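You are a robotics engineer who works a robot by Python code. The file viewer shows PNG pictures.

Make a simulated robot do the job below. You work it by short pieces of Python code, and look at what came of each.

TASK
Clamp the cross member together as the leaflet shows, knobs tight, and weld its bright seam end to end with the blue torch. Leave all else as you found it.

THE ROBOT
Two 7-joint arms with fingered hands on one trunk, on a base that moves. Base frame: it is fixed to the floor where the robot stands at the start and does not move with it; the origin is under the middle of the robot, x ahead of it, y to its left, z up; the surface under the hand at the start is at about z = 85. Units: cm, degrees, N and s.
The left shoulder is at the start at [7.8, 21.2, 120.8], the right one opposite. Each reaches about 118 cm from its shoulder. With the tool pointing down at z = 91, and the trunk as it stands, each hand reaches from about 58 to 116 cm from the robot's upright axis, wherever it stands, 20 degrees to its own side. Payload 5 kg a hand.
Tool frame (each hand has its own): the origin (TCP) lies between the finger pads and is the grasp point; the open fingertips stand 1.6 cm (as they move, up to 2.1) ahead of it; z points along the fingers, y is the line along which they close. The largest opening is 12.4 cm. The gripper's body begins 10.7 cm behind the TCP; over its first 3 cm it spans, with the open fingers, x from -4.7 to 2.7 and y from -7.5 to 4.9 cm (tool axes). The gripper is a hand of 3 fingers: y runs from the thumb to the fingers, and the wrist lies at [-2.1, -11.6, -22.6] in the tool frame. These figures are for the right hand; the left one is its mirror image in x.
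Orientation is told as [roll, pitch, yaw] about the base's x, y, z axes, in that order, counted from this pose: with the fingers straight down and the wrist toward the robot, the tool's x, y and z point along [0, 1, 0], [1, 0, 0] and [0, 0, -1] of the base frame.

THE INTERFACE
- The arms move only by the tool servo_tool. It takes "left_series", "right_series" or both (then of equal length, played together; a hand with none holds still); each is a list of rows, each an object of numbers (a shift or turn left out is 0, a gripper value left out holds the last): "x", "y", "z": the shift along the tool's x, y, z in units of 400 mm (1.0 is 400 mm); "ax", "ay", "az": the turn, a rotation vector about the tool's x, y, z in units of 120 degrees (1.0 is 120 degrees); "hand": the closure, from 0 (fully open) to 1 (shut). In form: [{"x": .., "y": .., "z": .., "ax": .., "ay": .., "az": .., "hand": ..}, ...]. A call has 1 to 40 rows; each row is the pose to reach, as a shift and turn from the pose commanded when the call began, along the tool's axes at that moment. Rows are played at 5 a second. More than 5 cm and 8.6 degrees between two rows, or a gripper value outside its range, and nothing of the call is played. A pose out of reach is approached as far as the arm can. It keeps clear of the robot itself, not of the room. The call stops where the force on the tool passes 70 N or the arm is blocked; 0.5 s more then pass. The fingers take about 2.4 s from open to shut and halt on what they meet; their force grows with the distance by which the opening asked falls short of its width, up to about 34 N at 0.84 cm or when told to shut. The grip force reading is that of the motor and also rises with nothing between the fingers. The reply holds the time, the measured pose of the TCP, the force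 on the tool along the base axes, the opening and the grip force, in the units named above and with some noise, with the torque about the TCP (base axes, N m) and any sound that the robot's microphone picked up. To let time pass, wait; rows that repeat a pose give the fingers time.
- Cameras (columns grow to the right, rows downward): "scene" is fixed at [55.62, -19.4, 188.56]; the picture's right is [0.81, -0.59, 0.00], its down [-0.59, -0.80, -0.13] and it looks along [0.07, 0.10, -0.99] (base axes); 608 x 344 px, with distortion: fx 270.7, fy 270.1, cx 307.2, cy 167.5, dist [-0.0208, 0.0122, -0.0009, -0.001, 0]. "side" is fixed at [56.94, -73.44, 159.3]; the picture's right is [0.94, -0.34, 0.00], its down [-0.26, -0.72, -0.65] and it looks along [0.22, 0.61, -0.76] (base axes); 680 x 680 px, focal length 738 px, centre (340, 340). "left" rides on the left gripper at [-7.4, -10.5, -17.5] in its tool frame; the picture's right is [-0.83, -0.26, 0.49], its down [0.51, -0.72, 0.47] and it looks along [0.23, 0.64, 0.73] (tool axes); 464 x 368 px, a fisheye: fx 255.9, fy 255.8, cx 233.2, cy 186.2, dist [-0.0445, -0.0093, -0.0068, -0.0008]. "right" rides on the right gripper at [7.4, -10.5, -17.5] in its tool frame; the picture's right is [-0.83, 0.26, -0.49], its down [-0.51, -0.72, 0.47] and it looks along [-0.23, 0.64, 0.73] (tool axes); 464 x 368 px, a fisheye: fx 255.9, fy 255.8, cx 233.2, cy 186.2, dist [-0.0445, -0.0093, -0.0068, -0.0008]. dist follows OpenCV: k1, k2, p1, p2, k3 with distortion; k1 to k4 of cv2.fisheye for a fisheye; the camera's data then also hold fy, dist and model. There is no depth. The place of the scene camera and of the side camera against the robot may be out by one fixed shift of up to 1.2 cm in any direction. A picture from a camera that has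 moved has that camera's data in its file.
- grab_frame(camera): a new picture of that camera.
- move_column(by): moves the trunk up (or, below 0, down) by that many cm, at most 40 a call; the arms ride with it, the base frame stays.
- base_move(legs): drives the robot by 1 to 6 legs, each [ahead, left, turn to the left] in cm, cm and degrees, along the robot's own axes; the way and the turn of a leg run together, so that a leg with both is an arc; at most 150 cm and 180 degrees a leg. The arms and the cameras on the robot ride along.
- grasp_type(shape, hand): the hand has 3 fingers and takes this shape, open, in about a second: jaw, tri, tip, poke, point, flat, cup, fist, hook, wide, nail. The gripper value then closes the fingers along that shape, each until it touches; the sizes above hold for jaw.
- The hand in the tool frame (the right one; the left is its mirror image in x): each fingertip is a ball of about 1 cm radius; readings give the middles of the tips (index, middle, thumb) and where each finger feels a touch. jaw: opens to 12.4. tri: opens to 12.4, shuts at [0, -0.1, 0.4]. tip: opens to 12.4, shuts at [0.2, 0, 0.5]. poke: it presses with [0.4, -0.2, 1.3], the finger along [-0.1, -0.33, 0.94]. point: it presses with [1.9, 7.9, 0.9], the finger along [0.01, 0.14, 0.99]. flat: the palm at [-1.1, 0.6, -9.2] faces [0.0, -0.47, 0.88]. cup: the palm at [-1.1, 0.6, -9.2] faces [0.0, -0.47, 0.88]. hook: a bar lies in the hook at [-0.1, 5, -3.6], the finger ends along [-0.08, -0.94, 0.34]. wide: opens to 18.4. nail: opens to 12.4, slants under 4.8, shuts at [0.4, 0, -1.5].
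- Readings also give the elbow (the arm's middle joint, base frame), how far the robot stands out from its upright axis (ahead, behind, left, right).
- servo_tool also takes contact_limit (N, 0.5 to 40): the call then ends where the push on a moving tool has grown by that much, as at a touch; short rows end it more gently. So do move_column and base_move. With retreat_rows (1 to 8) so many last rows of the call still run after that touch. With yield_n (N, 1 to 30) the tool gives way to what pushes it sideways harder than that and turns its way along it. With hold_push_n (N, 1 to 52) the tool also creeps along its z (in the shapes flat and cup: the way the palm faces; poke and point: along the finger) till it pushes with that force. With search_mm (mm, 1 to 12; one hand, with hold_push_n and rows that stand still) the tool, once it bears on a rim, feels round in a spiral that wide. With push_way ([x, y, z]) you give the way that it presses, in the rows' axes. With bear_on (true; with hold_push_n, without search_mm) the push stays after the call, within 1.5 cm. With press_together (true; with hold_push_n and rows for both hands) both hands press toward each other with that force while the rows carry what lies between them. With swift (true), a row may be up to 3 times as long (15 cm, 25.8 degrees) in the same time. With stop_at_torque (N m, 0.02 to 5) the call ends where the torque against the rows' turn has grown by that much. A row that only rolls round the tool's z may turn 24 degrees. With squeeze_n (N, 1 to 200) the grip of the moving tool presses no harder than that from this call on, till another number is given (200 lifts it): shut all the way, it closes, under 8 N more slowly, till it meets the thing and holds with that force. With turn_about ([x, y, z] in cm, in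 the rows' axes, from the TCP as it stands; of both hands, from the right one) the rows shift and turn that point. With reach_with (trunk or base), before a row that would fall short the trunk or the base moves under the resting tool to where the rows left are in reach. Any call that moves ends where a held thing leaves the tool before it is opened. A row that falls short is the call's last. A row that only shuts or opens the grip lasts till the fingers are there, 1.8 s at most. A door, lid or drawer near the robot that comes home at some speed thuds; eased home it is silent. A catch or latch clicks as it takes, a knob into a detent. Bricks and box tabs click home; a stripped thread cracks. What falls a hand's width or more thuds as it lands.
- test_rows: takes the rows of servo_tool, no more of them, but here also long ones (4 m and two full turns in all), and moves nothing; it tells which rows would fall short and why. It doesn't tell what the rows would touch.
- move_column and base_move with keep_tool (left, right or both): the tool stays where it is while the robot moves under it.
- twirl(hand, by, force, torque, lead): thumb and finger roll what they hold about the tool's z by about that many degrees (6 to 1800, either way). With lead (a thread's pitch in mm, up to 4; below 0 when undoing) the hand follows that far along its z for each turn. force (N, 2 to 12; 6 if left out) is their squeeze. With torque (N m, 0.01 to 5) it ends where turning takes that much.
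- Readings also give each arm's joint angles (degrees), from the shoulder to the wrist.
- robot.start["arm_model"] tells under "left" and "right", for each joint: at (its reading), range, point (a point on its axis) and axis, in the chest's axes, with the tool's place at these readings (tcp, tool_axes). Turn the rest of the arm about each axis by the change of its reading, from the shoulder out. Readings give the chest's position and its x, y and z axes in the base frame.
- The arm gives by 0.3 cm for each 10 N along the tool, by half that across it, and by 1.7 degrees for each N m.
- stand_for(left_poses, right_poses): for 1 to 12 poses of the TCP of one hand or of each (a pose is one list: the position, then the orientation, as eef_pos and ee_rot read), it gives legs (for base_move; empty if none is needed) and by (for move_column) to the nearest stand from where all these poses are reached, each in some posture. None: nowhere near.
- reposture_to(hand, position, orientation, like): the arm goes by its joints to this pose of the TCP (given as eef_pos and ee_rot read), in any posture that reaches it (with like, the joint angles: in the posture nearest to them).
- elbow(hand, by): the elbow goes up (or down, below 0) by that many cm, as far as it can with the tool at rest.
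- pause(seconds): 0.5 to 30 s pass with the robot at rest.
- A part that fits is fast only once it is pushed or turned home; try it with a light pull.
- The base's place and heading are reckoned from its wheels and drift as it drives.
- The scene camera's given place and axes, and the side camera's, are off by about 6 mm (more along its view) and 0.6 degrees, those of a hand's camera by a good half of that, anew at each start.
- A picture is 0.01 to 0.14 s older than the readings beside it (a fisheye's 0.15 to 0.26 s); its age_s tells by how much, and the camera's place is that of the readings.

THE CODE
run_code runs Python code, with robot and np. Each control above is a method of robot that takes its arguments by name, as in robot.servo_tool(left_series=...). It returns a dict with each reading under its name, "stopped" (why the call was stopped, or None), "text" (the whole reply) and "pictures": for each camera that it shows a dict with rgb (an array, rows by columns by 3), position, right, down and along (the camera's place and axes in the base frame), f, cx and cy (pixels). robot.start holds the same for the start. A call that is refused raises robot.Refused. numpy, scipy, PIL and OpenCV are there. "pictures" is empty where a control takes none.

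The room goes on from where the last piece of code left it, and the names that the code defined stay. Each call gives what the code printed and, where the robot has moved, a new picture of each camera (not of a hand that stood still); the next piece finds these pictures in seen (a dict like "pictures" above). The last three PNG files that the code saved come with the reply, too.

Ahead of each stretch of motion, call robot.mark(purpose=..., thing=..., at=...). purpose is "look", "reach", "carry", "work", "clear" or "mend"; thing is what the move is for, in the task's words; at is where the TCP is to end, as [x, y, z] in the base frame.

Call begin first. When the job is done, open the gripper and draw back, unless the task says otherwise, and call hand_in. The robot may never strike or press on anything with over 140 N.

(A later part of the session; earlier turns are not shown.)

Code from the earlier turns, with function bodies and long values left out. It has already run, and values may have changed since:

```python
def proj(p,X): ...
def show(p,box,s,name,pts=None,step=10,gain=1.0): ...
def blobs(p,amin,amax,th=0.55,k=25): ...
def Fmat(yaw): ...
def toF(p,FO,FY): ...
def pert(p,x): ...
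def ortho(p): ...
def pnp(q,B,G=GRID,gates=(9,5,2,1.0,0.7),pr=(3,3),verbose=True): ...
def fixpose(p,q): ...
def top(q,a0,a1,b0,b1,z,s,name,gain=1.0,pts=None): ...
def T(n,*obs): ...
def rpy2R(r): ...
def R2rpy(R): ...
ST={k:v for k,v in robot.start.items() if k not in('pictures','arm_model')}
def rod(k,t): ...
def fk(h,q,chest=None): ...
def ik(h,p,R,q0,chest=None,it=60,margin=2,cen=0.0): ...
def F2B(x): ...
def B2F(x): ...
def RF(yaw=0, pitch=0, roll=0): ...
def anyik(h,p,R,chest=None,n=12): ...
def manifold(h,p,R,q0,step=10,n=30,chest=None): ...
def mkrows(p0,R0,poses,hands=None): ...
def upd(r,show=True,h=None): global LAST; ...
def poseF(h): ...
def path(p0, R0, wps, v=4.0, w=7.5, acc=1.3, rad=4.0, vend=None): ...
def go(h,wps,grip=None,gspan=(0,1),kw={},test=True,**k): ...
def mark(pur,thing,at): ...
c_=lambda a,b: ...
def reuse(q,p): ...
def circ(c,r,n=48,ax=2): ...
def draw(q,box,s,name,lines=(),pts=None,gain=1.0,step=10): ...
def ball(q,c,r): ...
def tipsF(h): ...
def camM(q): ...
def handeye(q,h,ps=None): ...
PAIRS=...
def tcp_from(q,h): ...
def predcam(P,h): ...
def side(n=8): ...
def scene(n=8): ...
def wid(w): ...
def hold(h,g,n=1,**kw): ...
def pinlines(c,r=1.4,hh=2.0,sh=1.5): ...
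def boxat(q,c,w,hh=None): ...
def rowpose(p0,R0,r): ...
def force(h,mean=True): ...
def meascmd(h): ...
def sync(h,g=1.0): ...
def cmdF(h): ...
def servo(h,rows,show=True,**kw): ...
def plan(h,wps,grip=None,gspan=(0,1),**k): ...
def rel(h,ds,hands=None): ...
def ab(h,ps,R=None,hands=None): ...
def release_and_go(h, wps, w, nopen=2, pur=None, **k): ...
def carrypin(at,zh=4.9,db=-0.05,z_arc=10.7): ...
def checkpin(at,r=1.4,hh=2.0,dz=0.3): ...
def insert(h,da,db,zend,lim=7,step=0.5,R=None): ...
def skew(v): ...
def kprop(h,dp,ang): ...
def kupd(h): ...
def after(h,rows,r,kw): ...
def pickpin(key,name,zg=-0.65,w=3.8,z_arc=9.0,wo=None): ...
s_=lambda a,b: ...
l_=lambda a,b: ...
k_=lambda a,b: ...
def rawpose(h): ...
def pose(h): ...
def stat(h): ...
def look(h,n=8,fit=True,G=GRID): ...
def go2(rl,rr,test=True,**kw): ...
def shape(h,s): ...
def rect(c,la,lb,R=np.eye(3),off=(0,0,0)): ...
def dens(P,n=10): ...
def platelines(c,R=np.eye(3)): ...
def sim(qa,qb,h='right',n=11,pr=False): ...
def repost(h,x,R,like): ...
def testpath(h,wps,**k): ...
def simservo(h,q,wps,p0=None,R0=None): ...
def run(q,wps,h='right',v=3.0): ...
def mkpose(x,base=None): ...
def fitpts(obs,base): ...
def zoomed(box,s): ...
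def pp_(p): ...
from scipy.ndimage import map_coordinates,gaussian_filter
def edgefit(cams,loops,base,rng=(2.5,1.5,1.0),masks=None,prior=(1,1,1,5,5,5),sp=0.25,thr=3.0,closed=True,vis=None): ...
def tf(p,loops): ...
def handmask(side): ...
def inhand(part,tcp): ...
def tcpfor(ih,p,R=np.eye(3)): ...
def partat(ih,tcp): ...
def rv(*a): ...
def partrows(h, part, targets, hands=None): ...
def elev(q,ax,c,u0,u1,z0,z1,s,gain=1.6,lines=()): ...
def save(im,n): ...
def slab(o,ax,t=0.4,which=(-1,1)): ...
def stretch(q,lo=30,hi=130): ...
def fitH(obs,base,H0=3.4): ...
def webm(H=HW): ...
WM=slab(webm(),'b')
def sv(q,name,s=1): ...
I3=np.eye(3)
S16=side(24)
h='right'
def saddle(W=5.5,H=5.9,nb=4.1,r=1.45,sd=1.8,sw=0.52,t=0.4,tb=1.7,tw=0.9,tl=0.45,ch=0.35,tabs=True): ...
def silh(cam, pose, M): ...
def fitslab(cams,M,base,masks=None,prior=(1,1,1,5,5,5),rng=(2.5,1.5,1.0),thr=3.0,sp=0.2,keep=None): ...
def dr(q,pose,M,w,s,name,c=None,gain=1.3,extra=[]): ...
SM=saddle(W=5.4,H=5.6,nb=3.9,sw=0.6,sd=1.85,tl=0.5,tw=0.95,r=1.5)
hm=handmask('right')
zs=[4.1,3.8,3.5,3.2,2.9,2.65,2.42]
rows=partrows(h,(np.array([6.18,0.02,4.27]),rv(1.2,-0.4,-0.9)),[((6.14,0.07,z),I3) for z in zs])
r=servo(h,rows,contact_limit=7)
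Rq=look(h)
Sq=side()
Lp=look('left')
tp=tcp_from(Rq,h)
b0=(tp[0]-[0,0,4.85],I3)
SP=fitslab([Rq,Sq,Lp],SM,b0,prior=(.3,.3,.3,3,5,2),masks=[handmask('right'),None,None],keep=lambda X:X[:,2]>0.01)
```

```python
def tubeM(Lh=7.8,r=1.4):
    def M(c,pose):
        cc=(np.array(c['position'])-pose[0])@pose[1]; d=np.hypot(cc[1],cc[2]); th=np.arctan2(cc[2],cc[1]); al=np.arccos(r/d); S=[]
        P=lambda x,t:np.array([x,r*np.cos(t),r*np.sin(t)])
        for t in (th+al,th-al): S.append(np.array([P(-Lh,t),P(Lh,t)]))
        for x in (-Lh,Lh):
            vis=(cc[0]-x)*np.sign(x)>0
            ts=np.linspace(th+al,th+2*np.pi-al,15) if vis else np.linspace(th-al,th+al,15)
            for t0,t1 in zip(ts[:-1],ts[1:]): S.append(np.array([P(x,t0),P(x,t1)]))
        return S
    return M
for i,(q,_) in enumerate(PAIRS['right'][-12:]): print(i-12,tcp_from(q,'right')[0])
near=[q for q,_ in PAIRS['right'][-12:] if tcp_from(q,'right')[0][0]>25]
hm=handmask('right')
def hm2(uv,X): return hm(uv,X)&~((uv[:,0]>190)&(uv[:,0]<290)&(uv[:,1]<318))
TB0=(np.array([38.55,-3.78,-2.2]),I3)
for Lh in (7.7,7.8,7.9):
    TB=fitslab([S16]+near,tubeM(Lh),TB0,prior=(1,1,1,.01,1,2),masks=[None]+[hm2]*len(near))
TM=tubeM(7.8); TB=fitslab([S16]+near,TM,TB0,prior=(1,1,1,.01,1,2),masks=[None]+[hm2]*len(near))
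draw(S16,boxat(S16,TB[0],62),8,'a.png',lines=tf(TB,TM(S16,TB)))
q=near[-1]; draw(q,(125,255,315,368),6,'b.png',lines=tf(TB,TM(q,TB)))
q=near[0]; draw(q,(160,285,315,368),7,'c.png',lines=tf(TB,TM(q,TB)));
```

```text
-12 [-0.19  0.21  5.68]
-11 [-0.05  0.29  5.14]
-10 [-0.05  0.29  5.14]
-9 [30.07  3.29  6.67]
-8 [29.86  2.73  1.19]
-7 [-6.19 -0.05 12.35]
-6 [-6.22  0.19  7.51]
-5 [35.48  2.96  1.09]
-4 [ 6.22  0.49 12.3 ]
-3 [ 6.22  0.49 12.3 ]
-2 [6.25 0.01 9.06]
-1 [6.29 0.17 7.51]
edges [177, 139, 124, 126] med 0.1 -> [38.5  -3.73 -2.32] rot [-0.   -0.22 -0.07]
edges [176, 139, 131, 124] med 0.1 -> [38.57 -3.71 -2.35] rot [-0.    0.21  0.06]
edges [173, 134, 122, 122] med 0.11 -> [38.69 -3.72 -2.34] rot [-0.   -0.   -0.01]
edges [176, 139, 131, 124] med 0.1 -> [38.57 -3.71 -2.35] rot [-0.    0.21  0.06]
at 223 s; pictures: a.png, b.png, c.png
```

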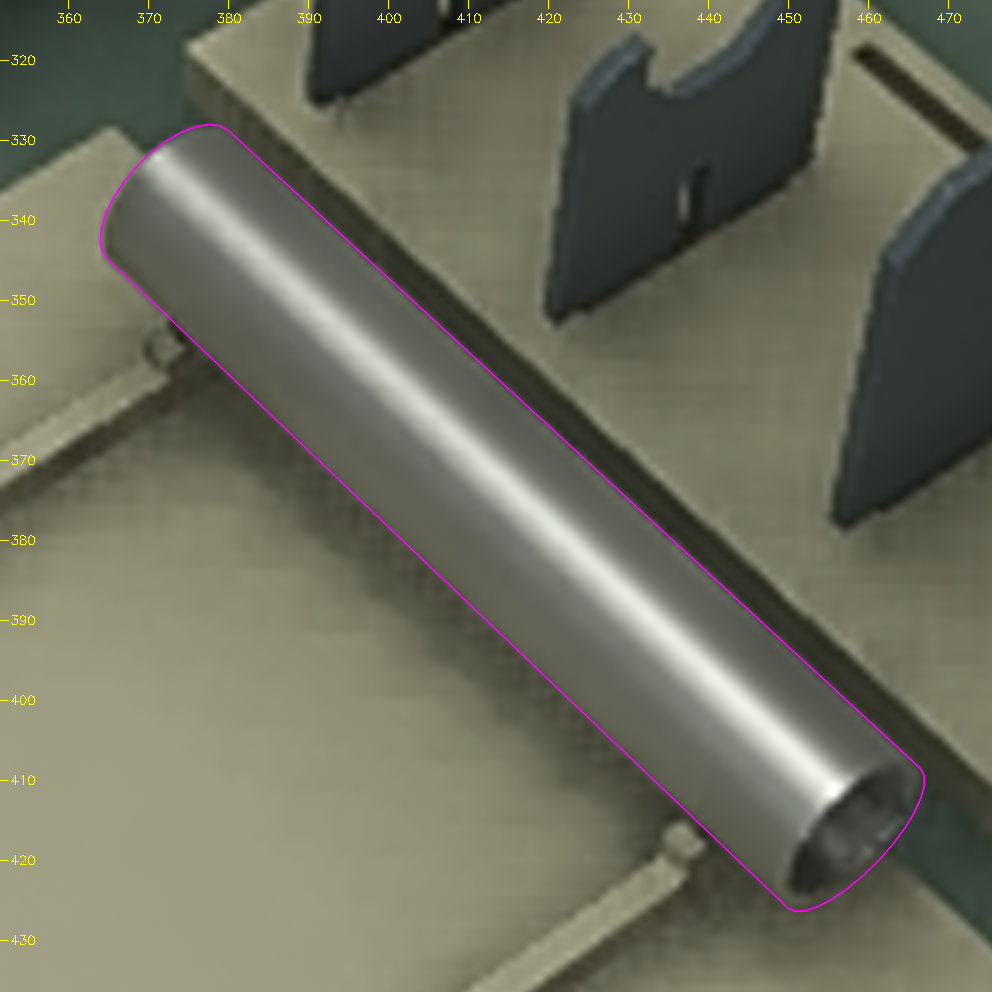

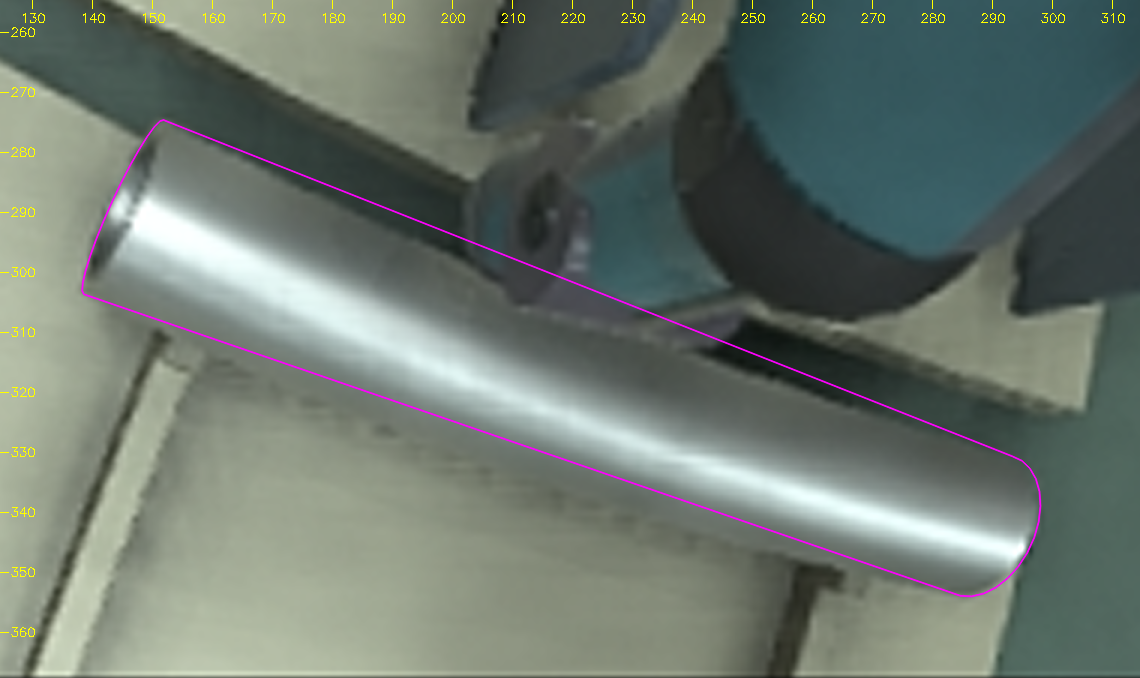

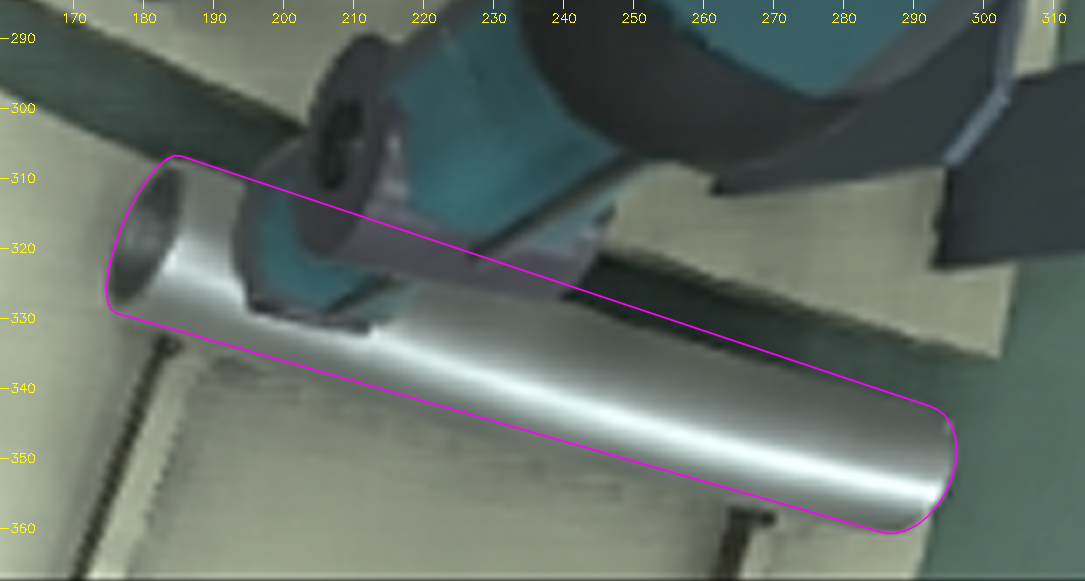

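```python
mark('clear','saddle',(6.2,0,12))
hold(h,wid(7.0),2)
mark('reach','tube',(38.5,-3.85,-1.9))
p=cmdF(h)
wps=[((p[0],p[1],12.0),RF(0)),((32,-3.5,11.0),RF(0)),((38.45,-3.85,4.5),RF(0)),((38.45,-3.85,-0.6),RF(0))]
r=go(h,wps,rad=3.0,acc=1.1,grip=wid(4.3),gspan=(0.35,0.75))
Rq=look(h); Sq=side()
tp=tcp_from(Rq,h); tt=[tp[0]+tp[1]@np.array(t) for t in ST['right_fingertips']]; print(np.array(tt))
TB2=fitslab([Sq,Rq],TM,TB,prior=(1,1,.1,.01,1,2),masks=[None,hm])
def dseg(S,n=12): return [np.vstack([np.linspace(s[0],s[1],n),np.linspace(s[1],s[0],n)]) for s in S]
draw(Rq,boxat(Rq,TB[0],100,70),5,'a.png',lines=tf(TB2,dseg(TM(Rq,TB2)))+[ball(Rq,t,1.0) for t in (tt[0],tt[2])])
draw(Sq,boxat(Sq,TB[0],70),7,'b.png',lines=tf(TB2,TM(Sq,TB2))+[ball(Sq,t,1.0) for t in (tt[0],tt[2])]);
```

```text
| left_mean force: [0.33, 0.0, -0.04] | right_mean force: [0.4, 0.25, 0.32] | right joints allow a turn about the tool's z of: [130.0, -200.0]
right t=224.4 F[6.33 0.02 7.39] rpy[ 0.9  0.2 -0.4] force(F)[-0.11  0.46  0.32] tq[ 0.01 -0.   -0.01] w=7.07 g=0.0 q=[113, 28, -82, 102, 55, -75, 59] elbF[ 43. -39.  25.]
  | right joints allow a turn about the tool's z of: [160.0, -180.0]
right t=227.8 F[38.63 -4.08 -0.63] rpy[0.1 0.2 0. ] force(F)[-0.54 -0.04  0.7 ] tq[-0.01  0.01  0.  ] w=4.14 g=0.1 q=[105, 53, -80, 96, 65, -56, 29] elbF[ 55. -57.  23.]
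n 10 rms 0.05 x [-0.08  0.23  0.33 -0.3  -0.21  0.22]
vision TCP [38.58 -3.91 -0.32] minus reading [-0.06  0.17  0.31] rot [-0.3  -0.21  0.22]
[[38.47 -0.82 -0.84]
 [39.94 -4.28  5.29]
 [38.56 -7.15 -0.69]]
edges [127, 98] med 0.1 -> [38.57 -3.8  -2.2 ] rot [ 0.   -0.83 -0.52]
at 228 s; pictures: scene, right, side, a.png, b.png
```

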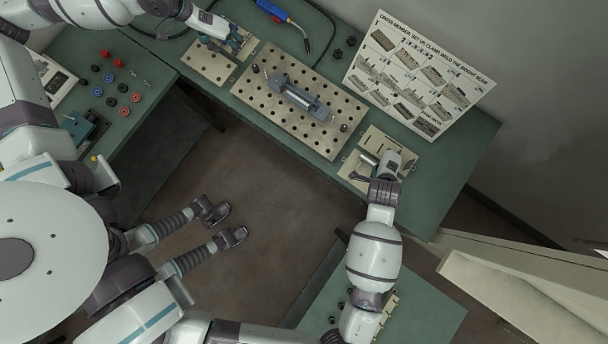

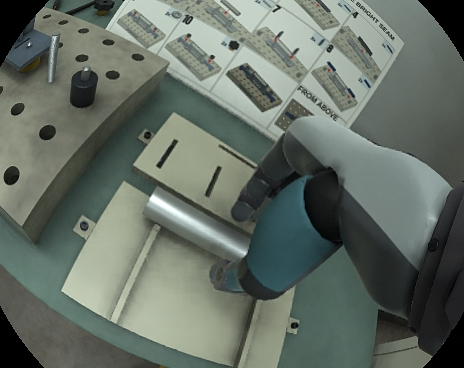

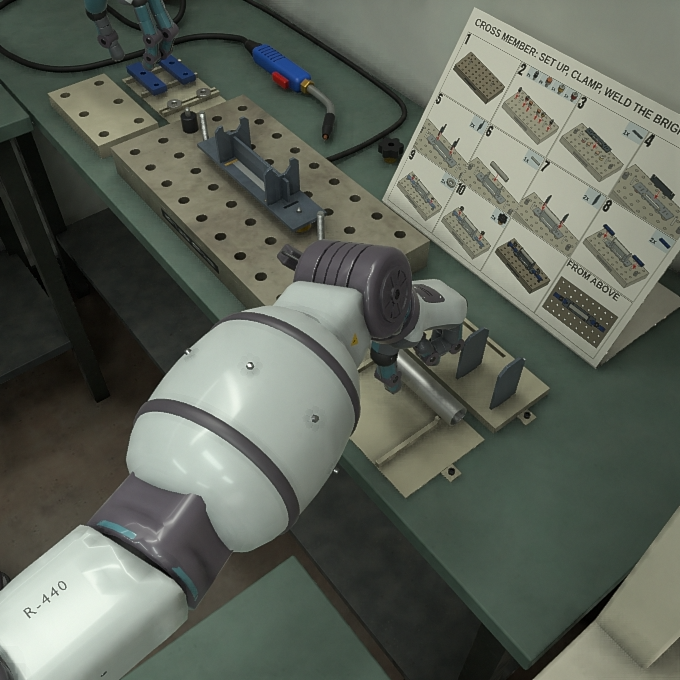

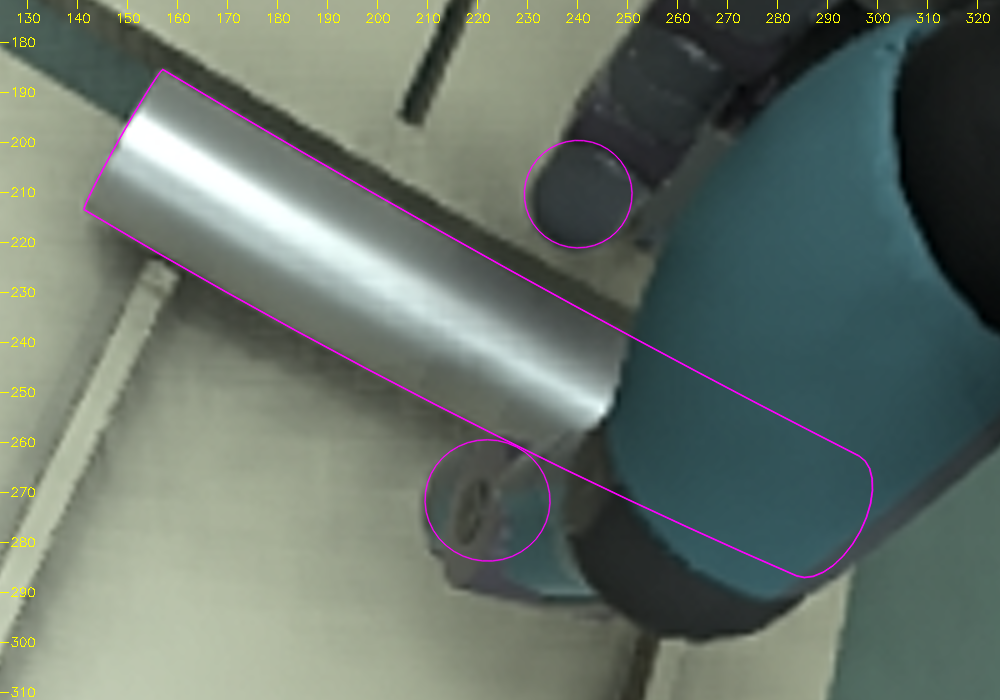

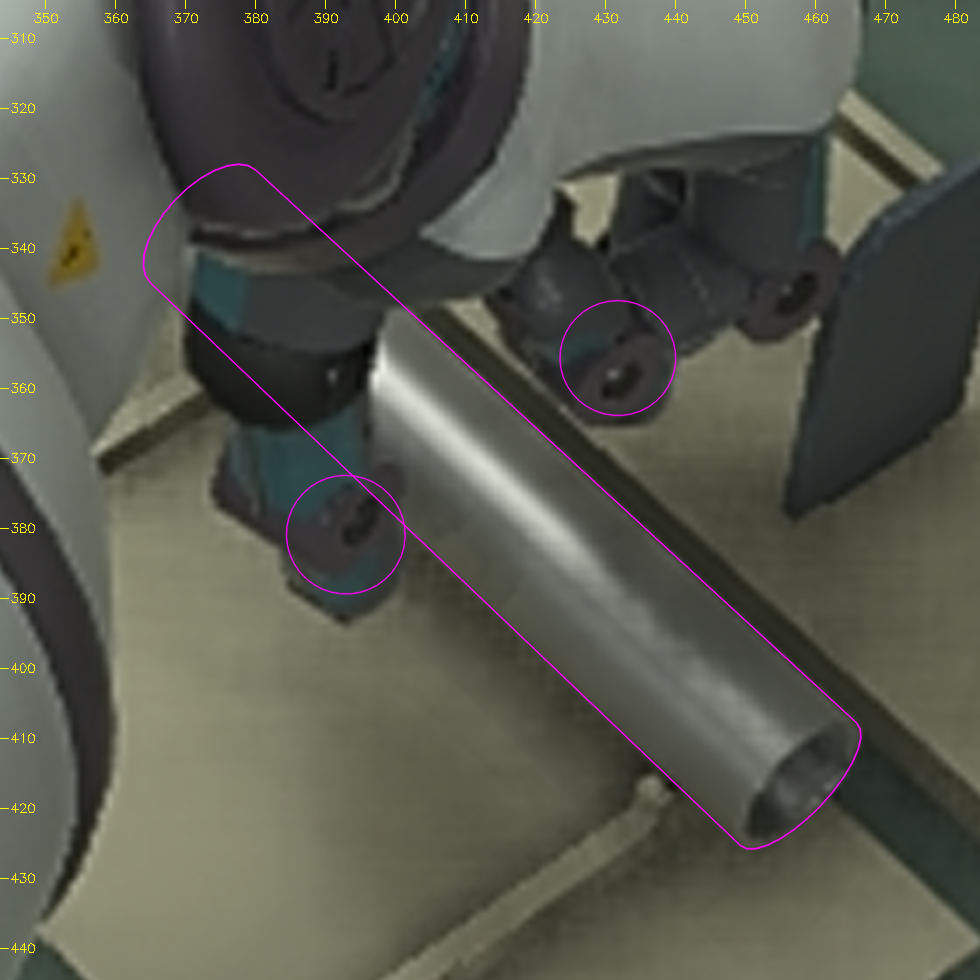

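```python
r=servo(h,rel(h,[(0.02,0.1,-0.6),(0.03,0.17,-1.15),(0.03,0.17,-1.5)]),contact_limit=5); print(r['stopped'])
if not r['stopped']:
    r=servo(h,[{'hand':wid(3.2)},{'hand':1.0},{'hand':1.0}],squeeze_n=20)
    print(ST['right_fingertips'],ST['right_touch'])
```

```text
| right joints allow a turn about the tool's z of: [160.0, -180.0]
right t=228.8 F[38.5  -4.   -2.14] rpy[0.1 0.2 0. ] force(F)[-0.44 -0.7   0.  ] tq[ 0.02 -0.01 -0.02] w=4.15 g=0.1 q=[104, 53, -80, 95, 64, -55, 29] elbF[ 55. -57.  22.]
None
  | left_mean force: [-0.18, -0.04, -0.15] | right_mean force: [0.23, 0.01, 0.18] | right_touch: [[0.16, 1.38, 0.22], -, [0.01, -1.4, 0.32]] | right joints allow a turn about the tool's z of: [160.0, -180.0]
right t=230.5 F[38.53 -3.99 -2.15] rpy[0.1 0.2 0. ] force(F)[0.06 0.22 0.18] tq[-0.01  0.03 -0.02] w=2.82 g=19.5 q=[104, 53, -80, 95, 64, -55, 29] elbF[ 55. -57.  22.]
[[0.17, 2.04, 0.39], [-1.21, -0.38, -6.87], [-0.03, -2.23, 0.23]] [[0.16, 1.38, 0.22], None, [0.01, -1.4, 0.32]]
at 231 s; pictures: scene, right, side
```

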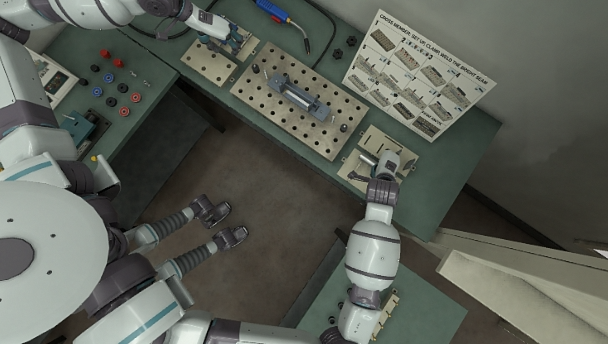

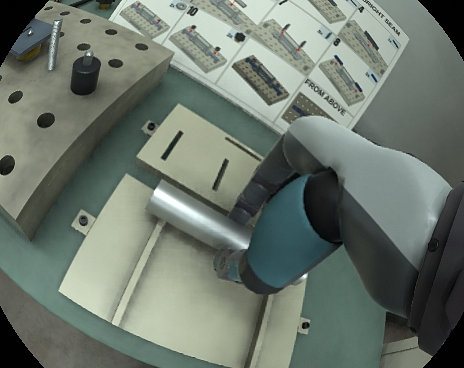

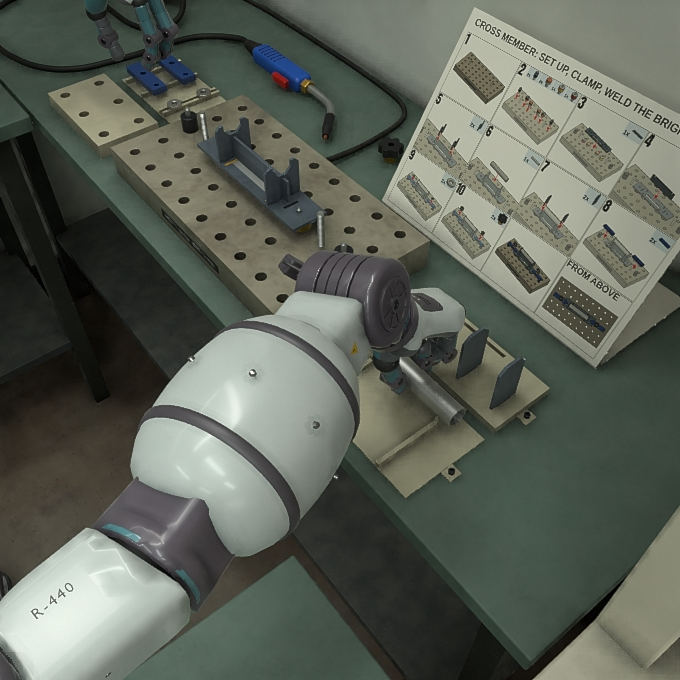

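```python
p=cmdF(h); mark('carry','tube',(0,0,8.1))
r=go(h,[((p[0],p[1],13.0),RF(0)),((0.05,-0.15,13.0),RF(0)),((0.05,-0.15,10.5),RF(0))],rad=5.0,acc=1.0); print(r['stopped'])
Rq=look(h); Sq=side(); Lp=look('left')
tp=tcp_from(Rq,h); b0=(tp[0]-[0.1,0,0.27],I3)
TP=fitslab([Sq,Rq,Lp],TM,b0,prior=(.3,.3,.3,.01,5,5),masks=[None,hm,None],rng=(5,2.5,1.5,1.0))
draw(Rq,boxat(Rq,TP[0],100,70),5,'a.png',lines=tf(TP,dseg(TM(Rq,TP))))
draw(Sq,boxat(Sq,TP[0],70),7,'b.png',lines=tf(TP,TM(Sq,TP)))
draw(Lp,boxat(Lp,TP[0],60),8,'c.png',lines=tf(TP,dseg(TM(Lp,TP))));
```

```text
| right_touch: [[0.28, 1.36, 0.34], -, [0.05, -1.3, 0.28]] | right joints allow a turn about the tool's z of: [130.0, -200.0]
right t=234.6 F[ 0.13 -0.1  10.5 ] rpy[0.  0.3 0. ] force(F)[-0.57  0.18 -2.3 ] tq[ 0.05 -0.01 -0.02] w=2.83 g=20.3 q=[116, 22, -82, 101, 56, -79, 62] elbF[ 39. -36.  28.]
None
n 24 rms 0.07 x [ 0.01  0.14  0.14 -0.13 -0.2   0.12]
vision TCP [ 0.18  0.02 10.65] minus reading [0.05 0.12 0.15] rot [-0.13 -0.2   0.12]
n 22 rms 0.07 x [-0.07 -0.04 -0.02  0.07 -0.01 -0.09]
vision TCP [-29.01  -3.01   9.98] minus reading [-0.04 -0.02 -0.  ] rot [ 0.07 -0.01 -0.09]
edges [123, 90, 78] med 0.17 -> [ 0.27 -0.07 10.21] rot [0.   0.1  0.49]
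at 235 s; pictures: scene, right, side, a.png, b.png, c.png
```

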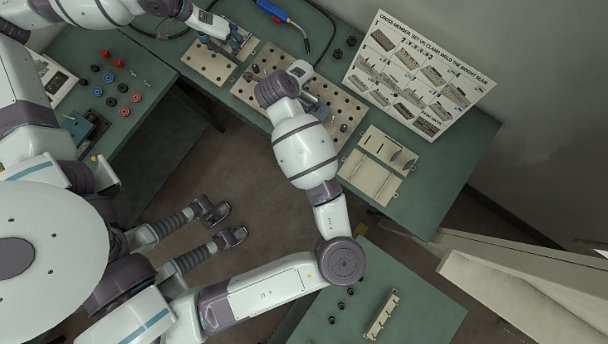

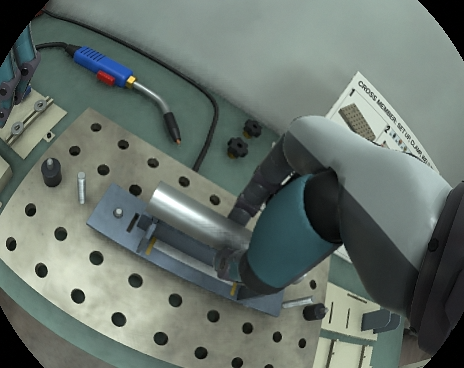

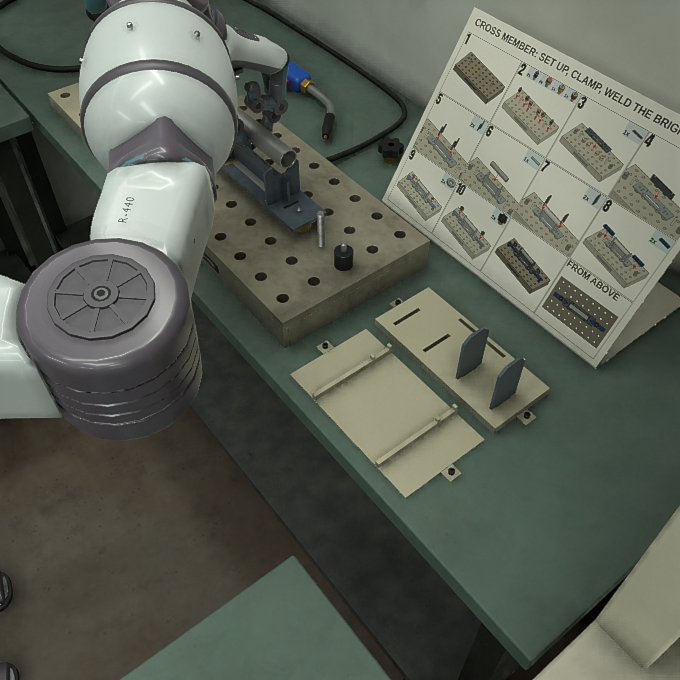

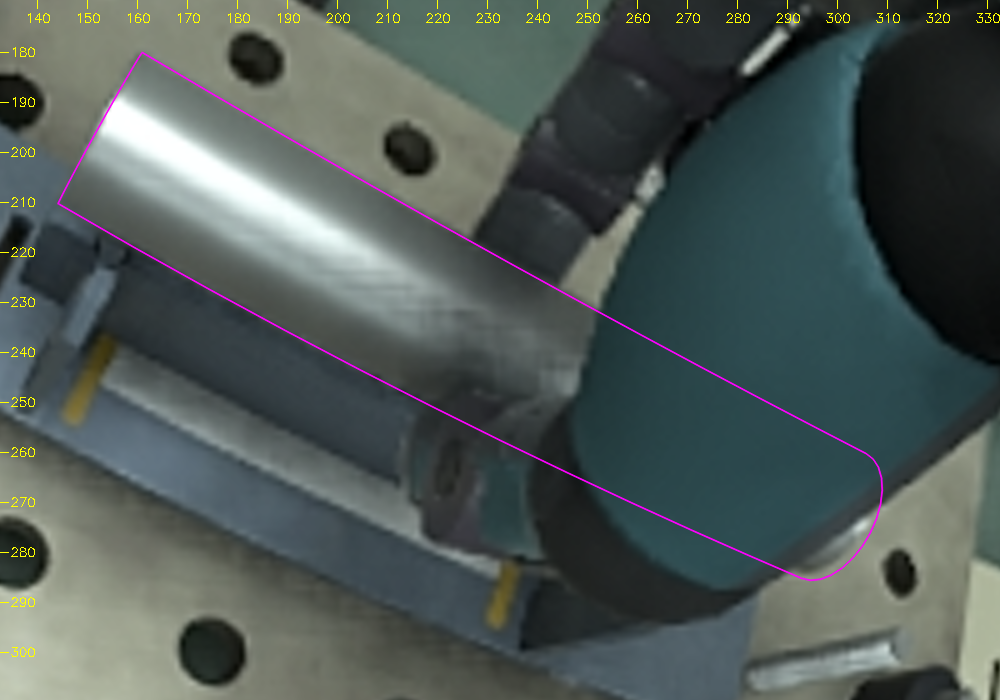

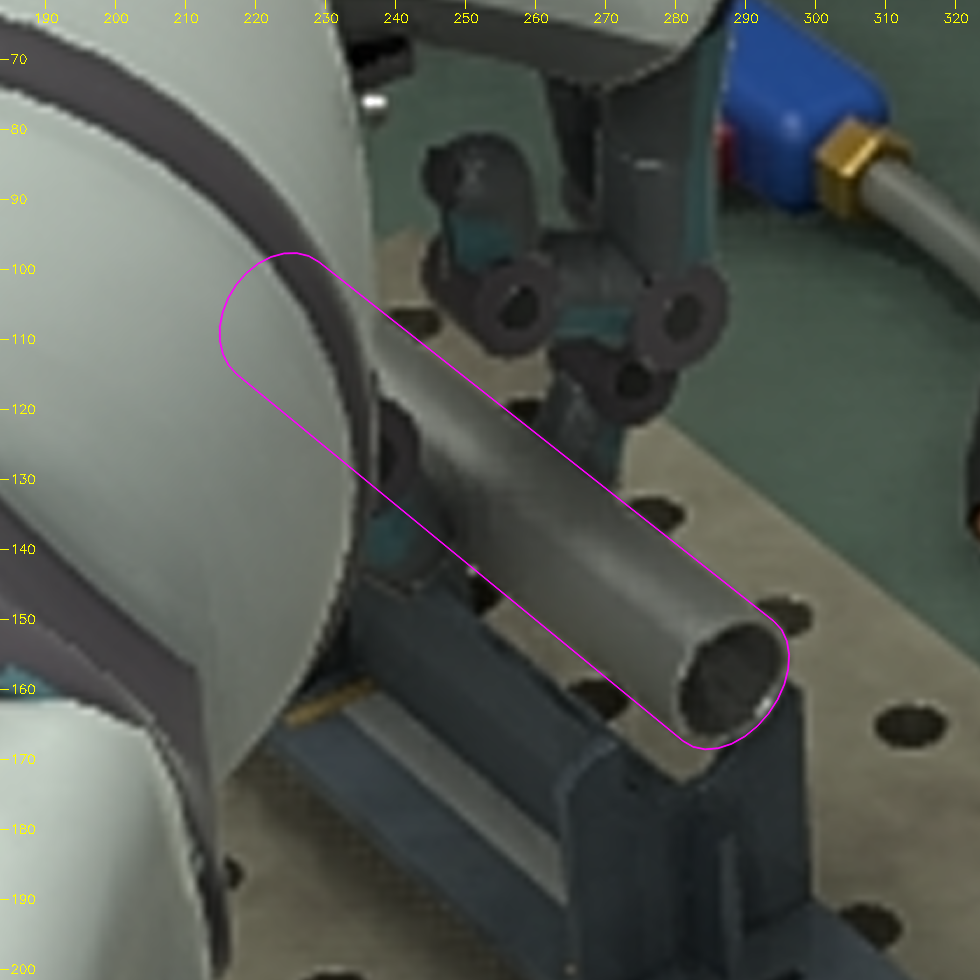

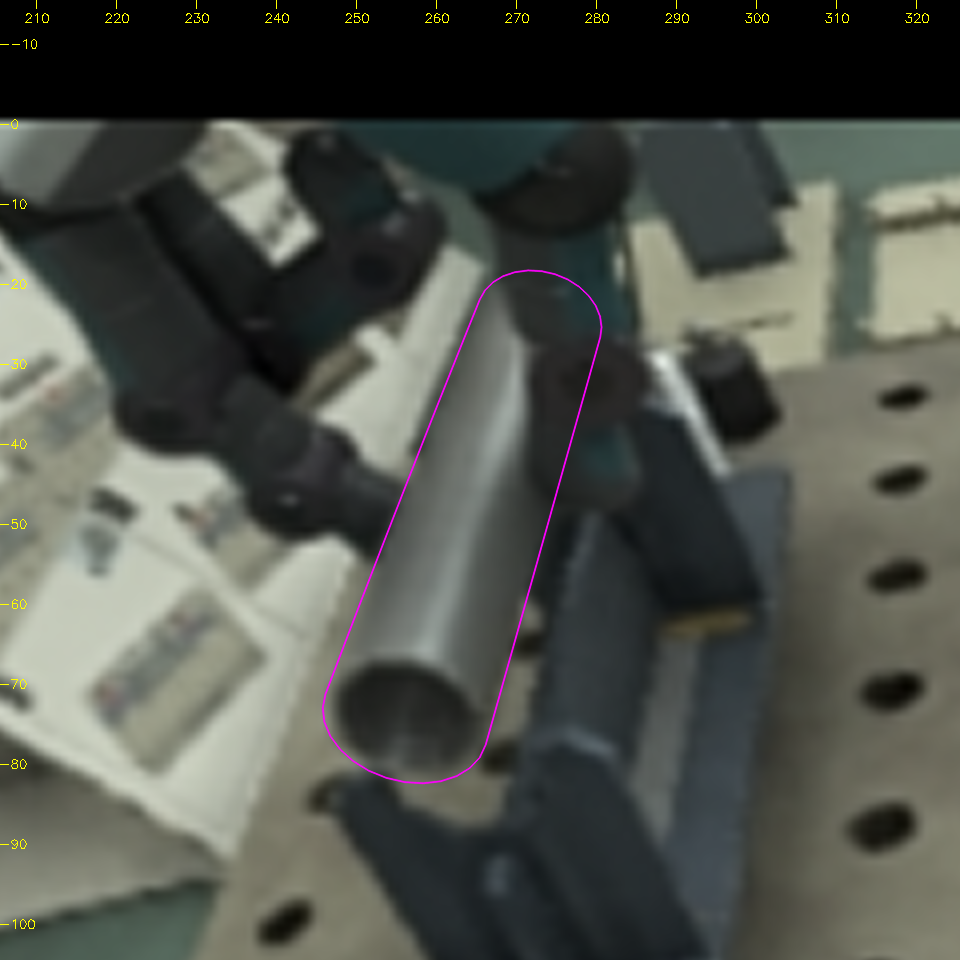

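```python
zs=[9.8,9.3,8.8,8.4,8.1,7.9,7.72]
rows=partrows(h,TP,[((-0.02,0.08,z),I3) for z in zs])
r=servo(h,rows,contact_limit=4); print(r['stopped'],ST['right_touch'])
Rq=look(h); Sq=side(); Lp=look('left')
tp=tcp_from(Rq,h); b0=(tp[0]-[-0.08,0.05,0.4],I3)
TP=fitslab([Sq,Rq,Lp],TM,b0,prior=(.3,.3,.3,.01,5,5),masks=[None,hm,None],rng=(2.5,1.5,1.0))
PL=[rect((s*8.1,0.03,2.6),0.5,2.5) for s in (-1,1)]
draw(Rq,boxat(Rq,TP[0],110,70),5,'a.png',lines=tf(TP,dseg(TM(Rq,TP)))+PL)
draw(Sq,boxat(Sq,(3,0,6),55),9,'b.png',lines=tf(TP,TM(Sq,TP))+PL)
draw(Lp,boxat(Lp,(-3,0,6),50),9,'c.png',lines=tf(TP,dseg(TM(Lp,TP)))+PL);
```

```text
STOPPED: stopped in row 7 (right hand): the force on the tool changed by as much as was asked; the commanded pose now lies on the row's line, as far along as the tool got
  | right_touch: [[0.22, 1.37, 0.22], -, [0.12, -1.37, 0.28]] | right joints allow a turn about the tool's z of: [130.0, -210.0] | stopped in row 7 (right hand): the force on the tool changed by as much as was asked; the commanded pose now lies on the row's line, as far along as the tool got
right t=236.7 F[-0.22  0.03  8.32] rpy[-0.3  0.  -0.5] force(F)[ 0.35 -0.22  0.3 ] tq[-0.03  0.04  0.  ] w=2.79 g=20.0 q=[114, 21, -83, 101, 53, -79, 63] elbF[ 38. -36.  27.]
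stopped in row 7 (right hand): the force on the tool changed by as much as was asked; the commanded pose now lies on the row's line, as far along as the tool got [[0.22, 1.37, 0.22], None, [0.12, -1.37, 0.28]]
n 22 rms 0.08 x [-0.05  0.19  0.01 -0.07 -0.22  0.16]
vision TCP [-0.23  0.22  8.34] minus reading [-0.01  0.19  0.02] rot [-0.07 -0.22  0.16]
n 23 rms 0.07 x [-0.13  0.01 -0.01  0.07 -0.03 -0.1 ]
vision TCP [-29.07  -3.    10.  ] minus reading [-0.1   0.03  0.  ] rot [ 0.07 -0.03 -0.1 ]
edges [128, 87, 121] med 0.19 -> [-0.17  0.09  8.03] rot [-0.   -0.83 -0.47]
at 237 s; pictures: scene, right, side, a.png, b.png, c.png
```

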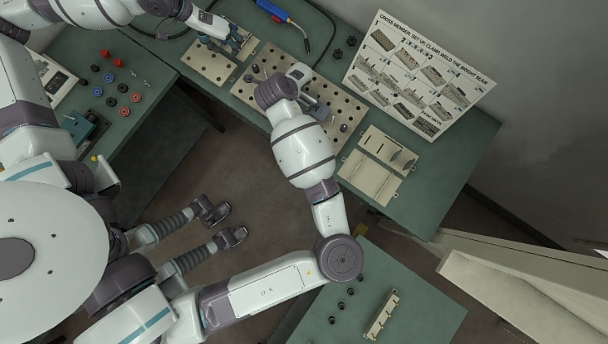

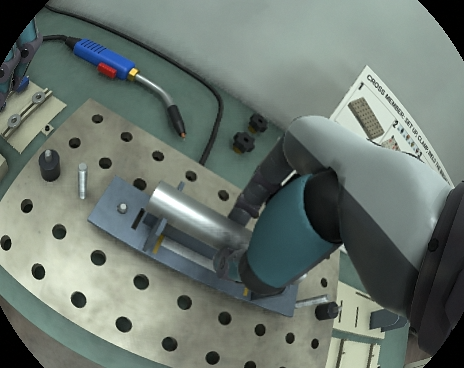

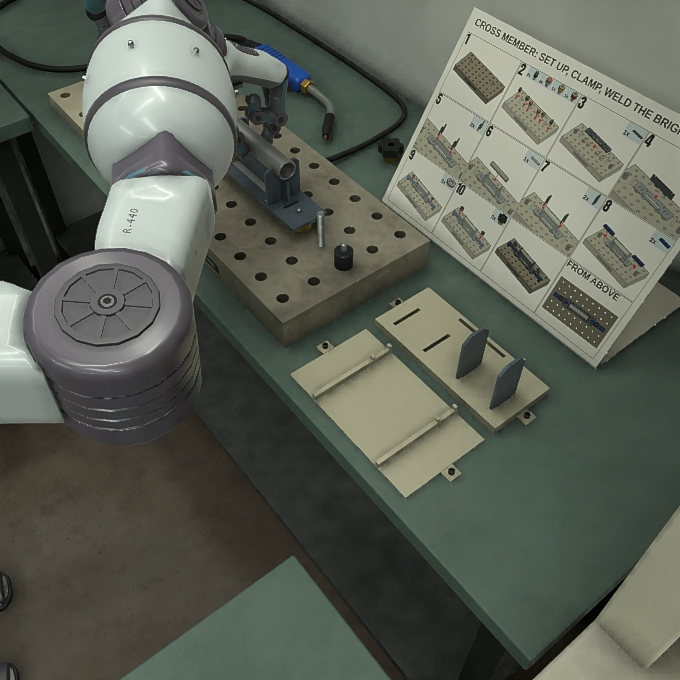

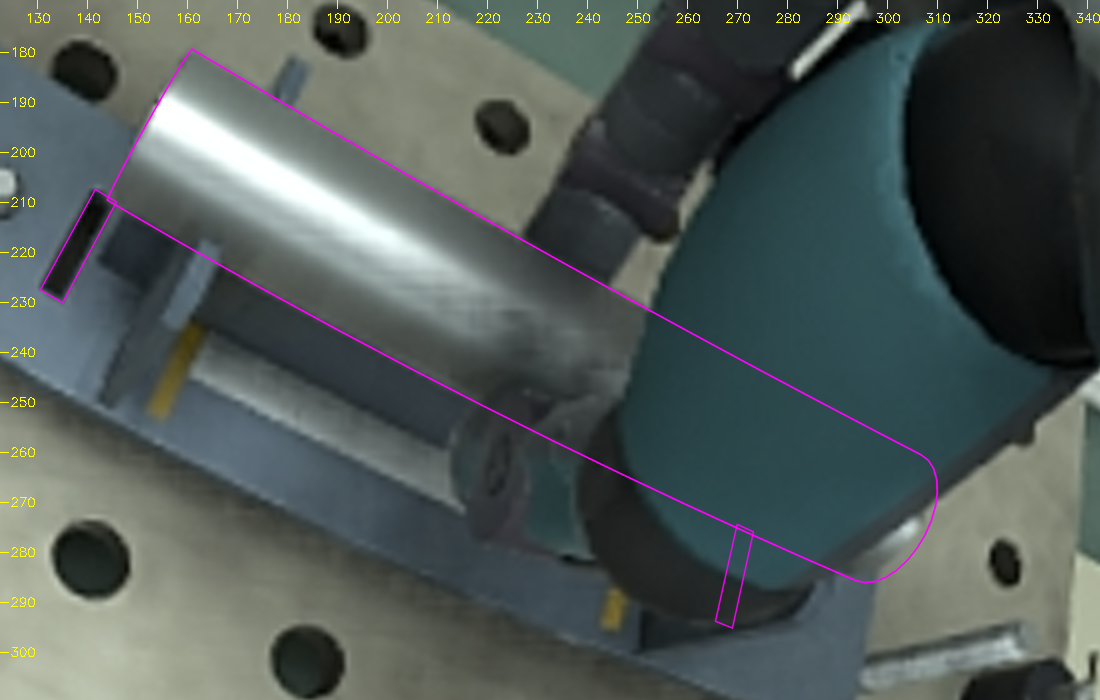

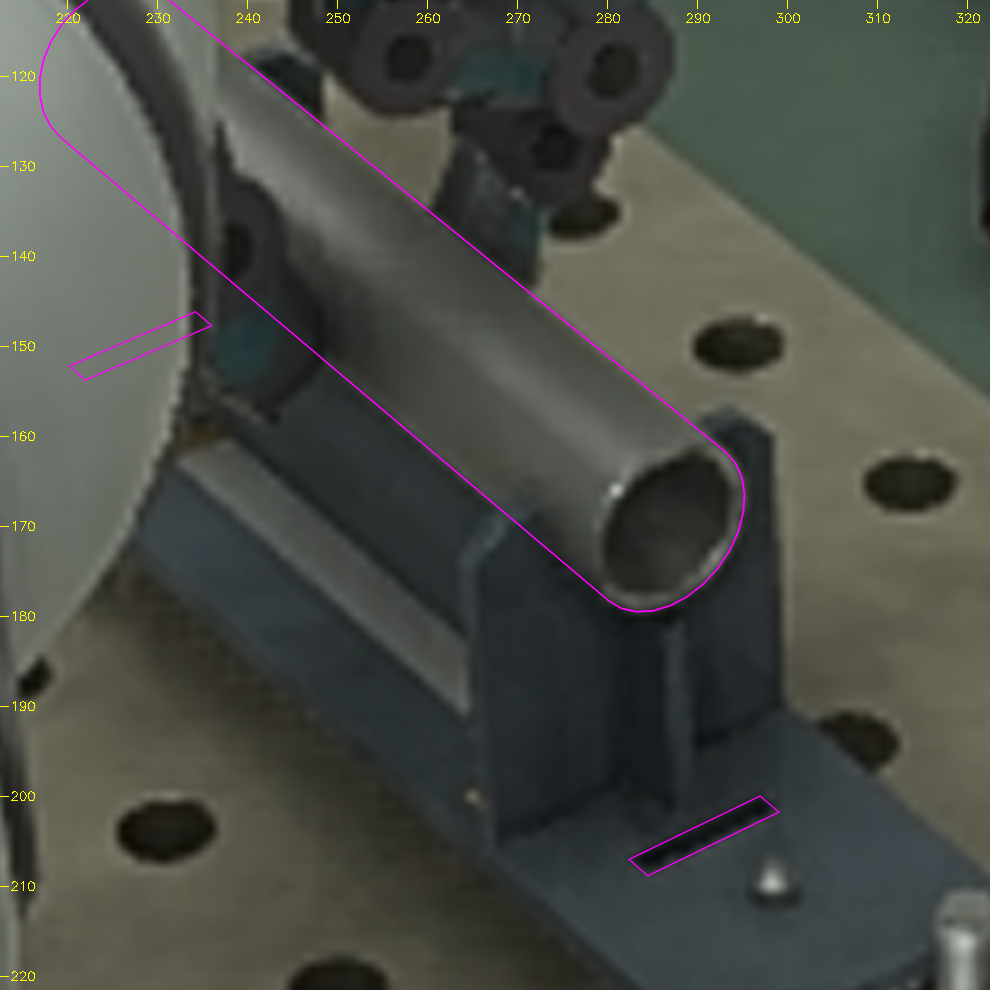

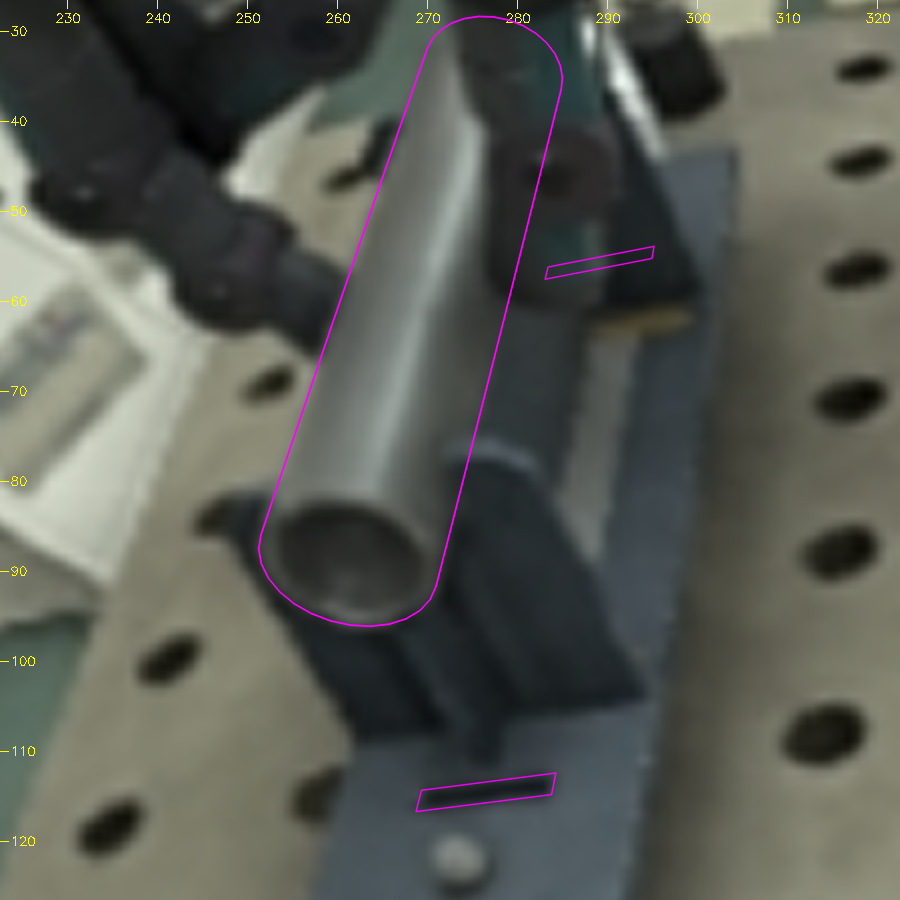

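```python
r=servo(h,rel(h,[(0.1,0,0.1),(0.19,0,0.08),(0.19,0,-0.02)]),contact_limit=5); print(r['stopped'])
Rq=look(h); Sq=side(); Lp=look('left')
TP=fitslab([Sq,Rq,Lp],TM,(TP[0]+[.19,0,0],I3),prior=(.3,.3,.3,.01,5,5),masks=[None,hm,None],rng=(2.5,1.5,1.0))
def endpos(q,s,pose,r=1.4,rng=np.arange(7.4,8.2,0.02),arc=None):
    g=gaussian_filter(np.sqrt(q['rgb'].astype(float)*128),(.5,.5,0)); out=[]
    for Lh in rng:
        S=tubeM(Lh)(q,pose)[2:]; X=np.array([(a+b)/2 for a,b in S if a[0]*s>0]); W=pose[0]+X@pose[1].T
        uv=proj(q,W); d=proj(q,W+[s*.05,0,0])-uv; d/=np.linalg.norm(d,axis=1,keepdims=True)
        f=lambda P:np.stack([map_coordinates(g[...,k],[P[:,1],P[:,0]],order=3) for k in range(3)],-1)
        out.append(np.mean(np.minimum(np.linalg.norm(f(uv+.5*d)-f(uv-.5*d),axis=1),40)))
    return pose[0][0]+s*rng[np.argmax(out)]
print('left end',endpos(Rq,-1,TP),endpos(Lp,-1,TP),'right end',endpos(Sq,1,TP))
draw(Rq,boxat(Rq,(-7.5,0,6),35),13,'a.png',lines=tf(TP,dseg(TM(Rq,TP)))+PL)
draw(Sq,boxat(Sq,(7,0,6),35),13,'b.png',lines=tf(TP,TM(Sq,TP))+PL);
```

```text
| right_touch: [[0.25, 1.41, 0.31], -, [0.08, -1.47, 0.31]] | right joints allow a turn about the tool's z of: [130.0, -210.0]
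right t=237.6 F[-0.11  0.08  8.39] rpy[-0.3  0.  -0.5] force(F)[ 0.38 -0.44  0.3 ] tq[-0.02 -0.02  0.  ] w=2.79 g=20.3 q=[114, 21, -83, 101, 53, -79, 63] elbF[ 39. -36.  27.]
None
n 22 rms 0.09 x [-0.01  0.16 -0.03 -0.13 -0.25  0.15]
vision TCP [-0.06  0.22  8.37] minus reading [ 0.04  0.14 -0.02] rot [-0.13 -0.25  0.15]
n 23 rms 0.08 x [-0.13  0.02 -0.03  0.06 -0.05 -0.1 ]
vision TCP [-29.04  -2.98   9.99] minus reading [-0.09  0.03 -0.02] rot [ 0.06 -0.05 -0.1 ]
edges [127, 82, 110] med 0.19 -> [0.03 0.08 8.03] rot [-0.   -1.01 -0.64]
left end -7.811815587993844 -7.771815587993845 right end 7.848184412006138
at 238 s; pictures: scene, side, a.png, b.png
```

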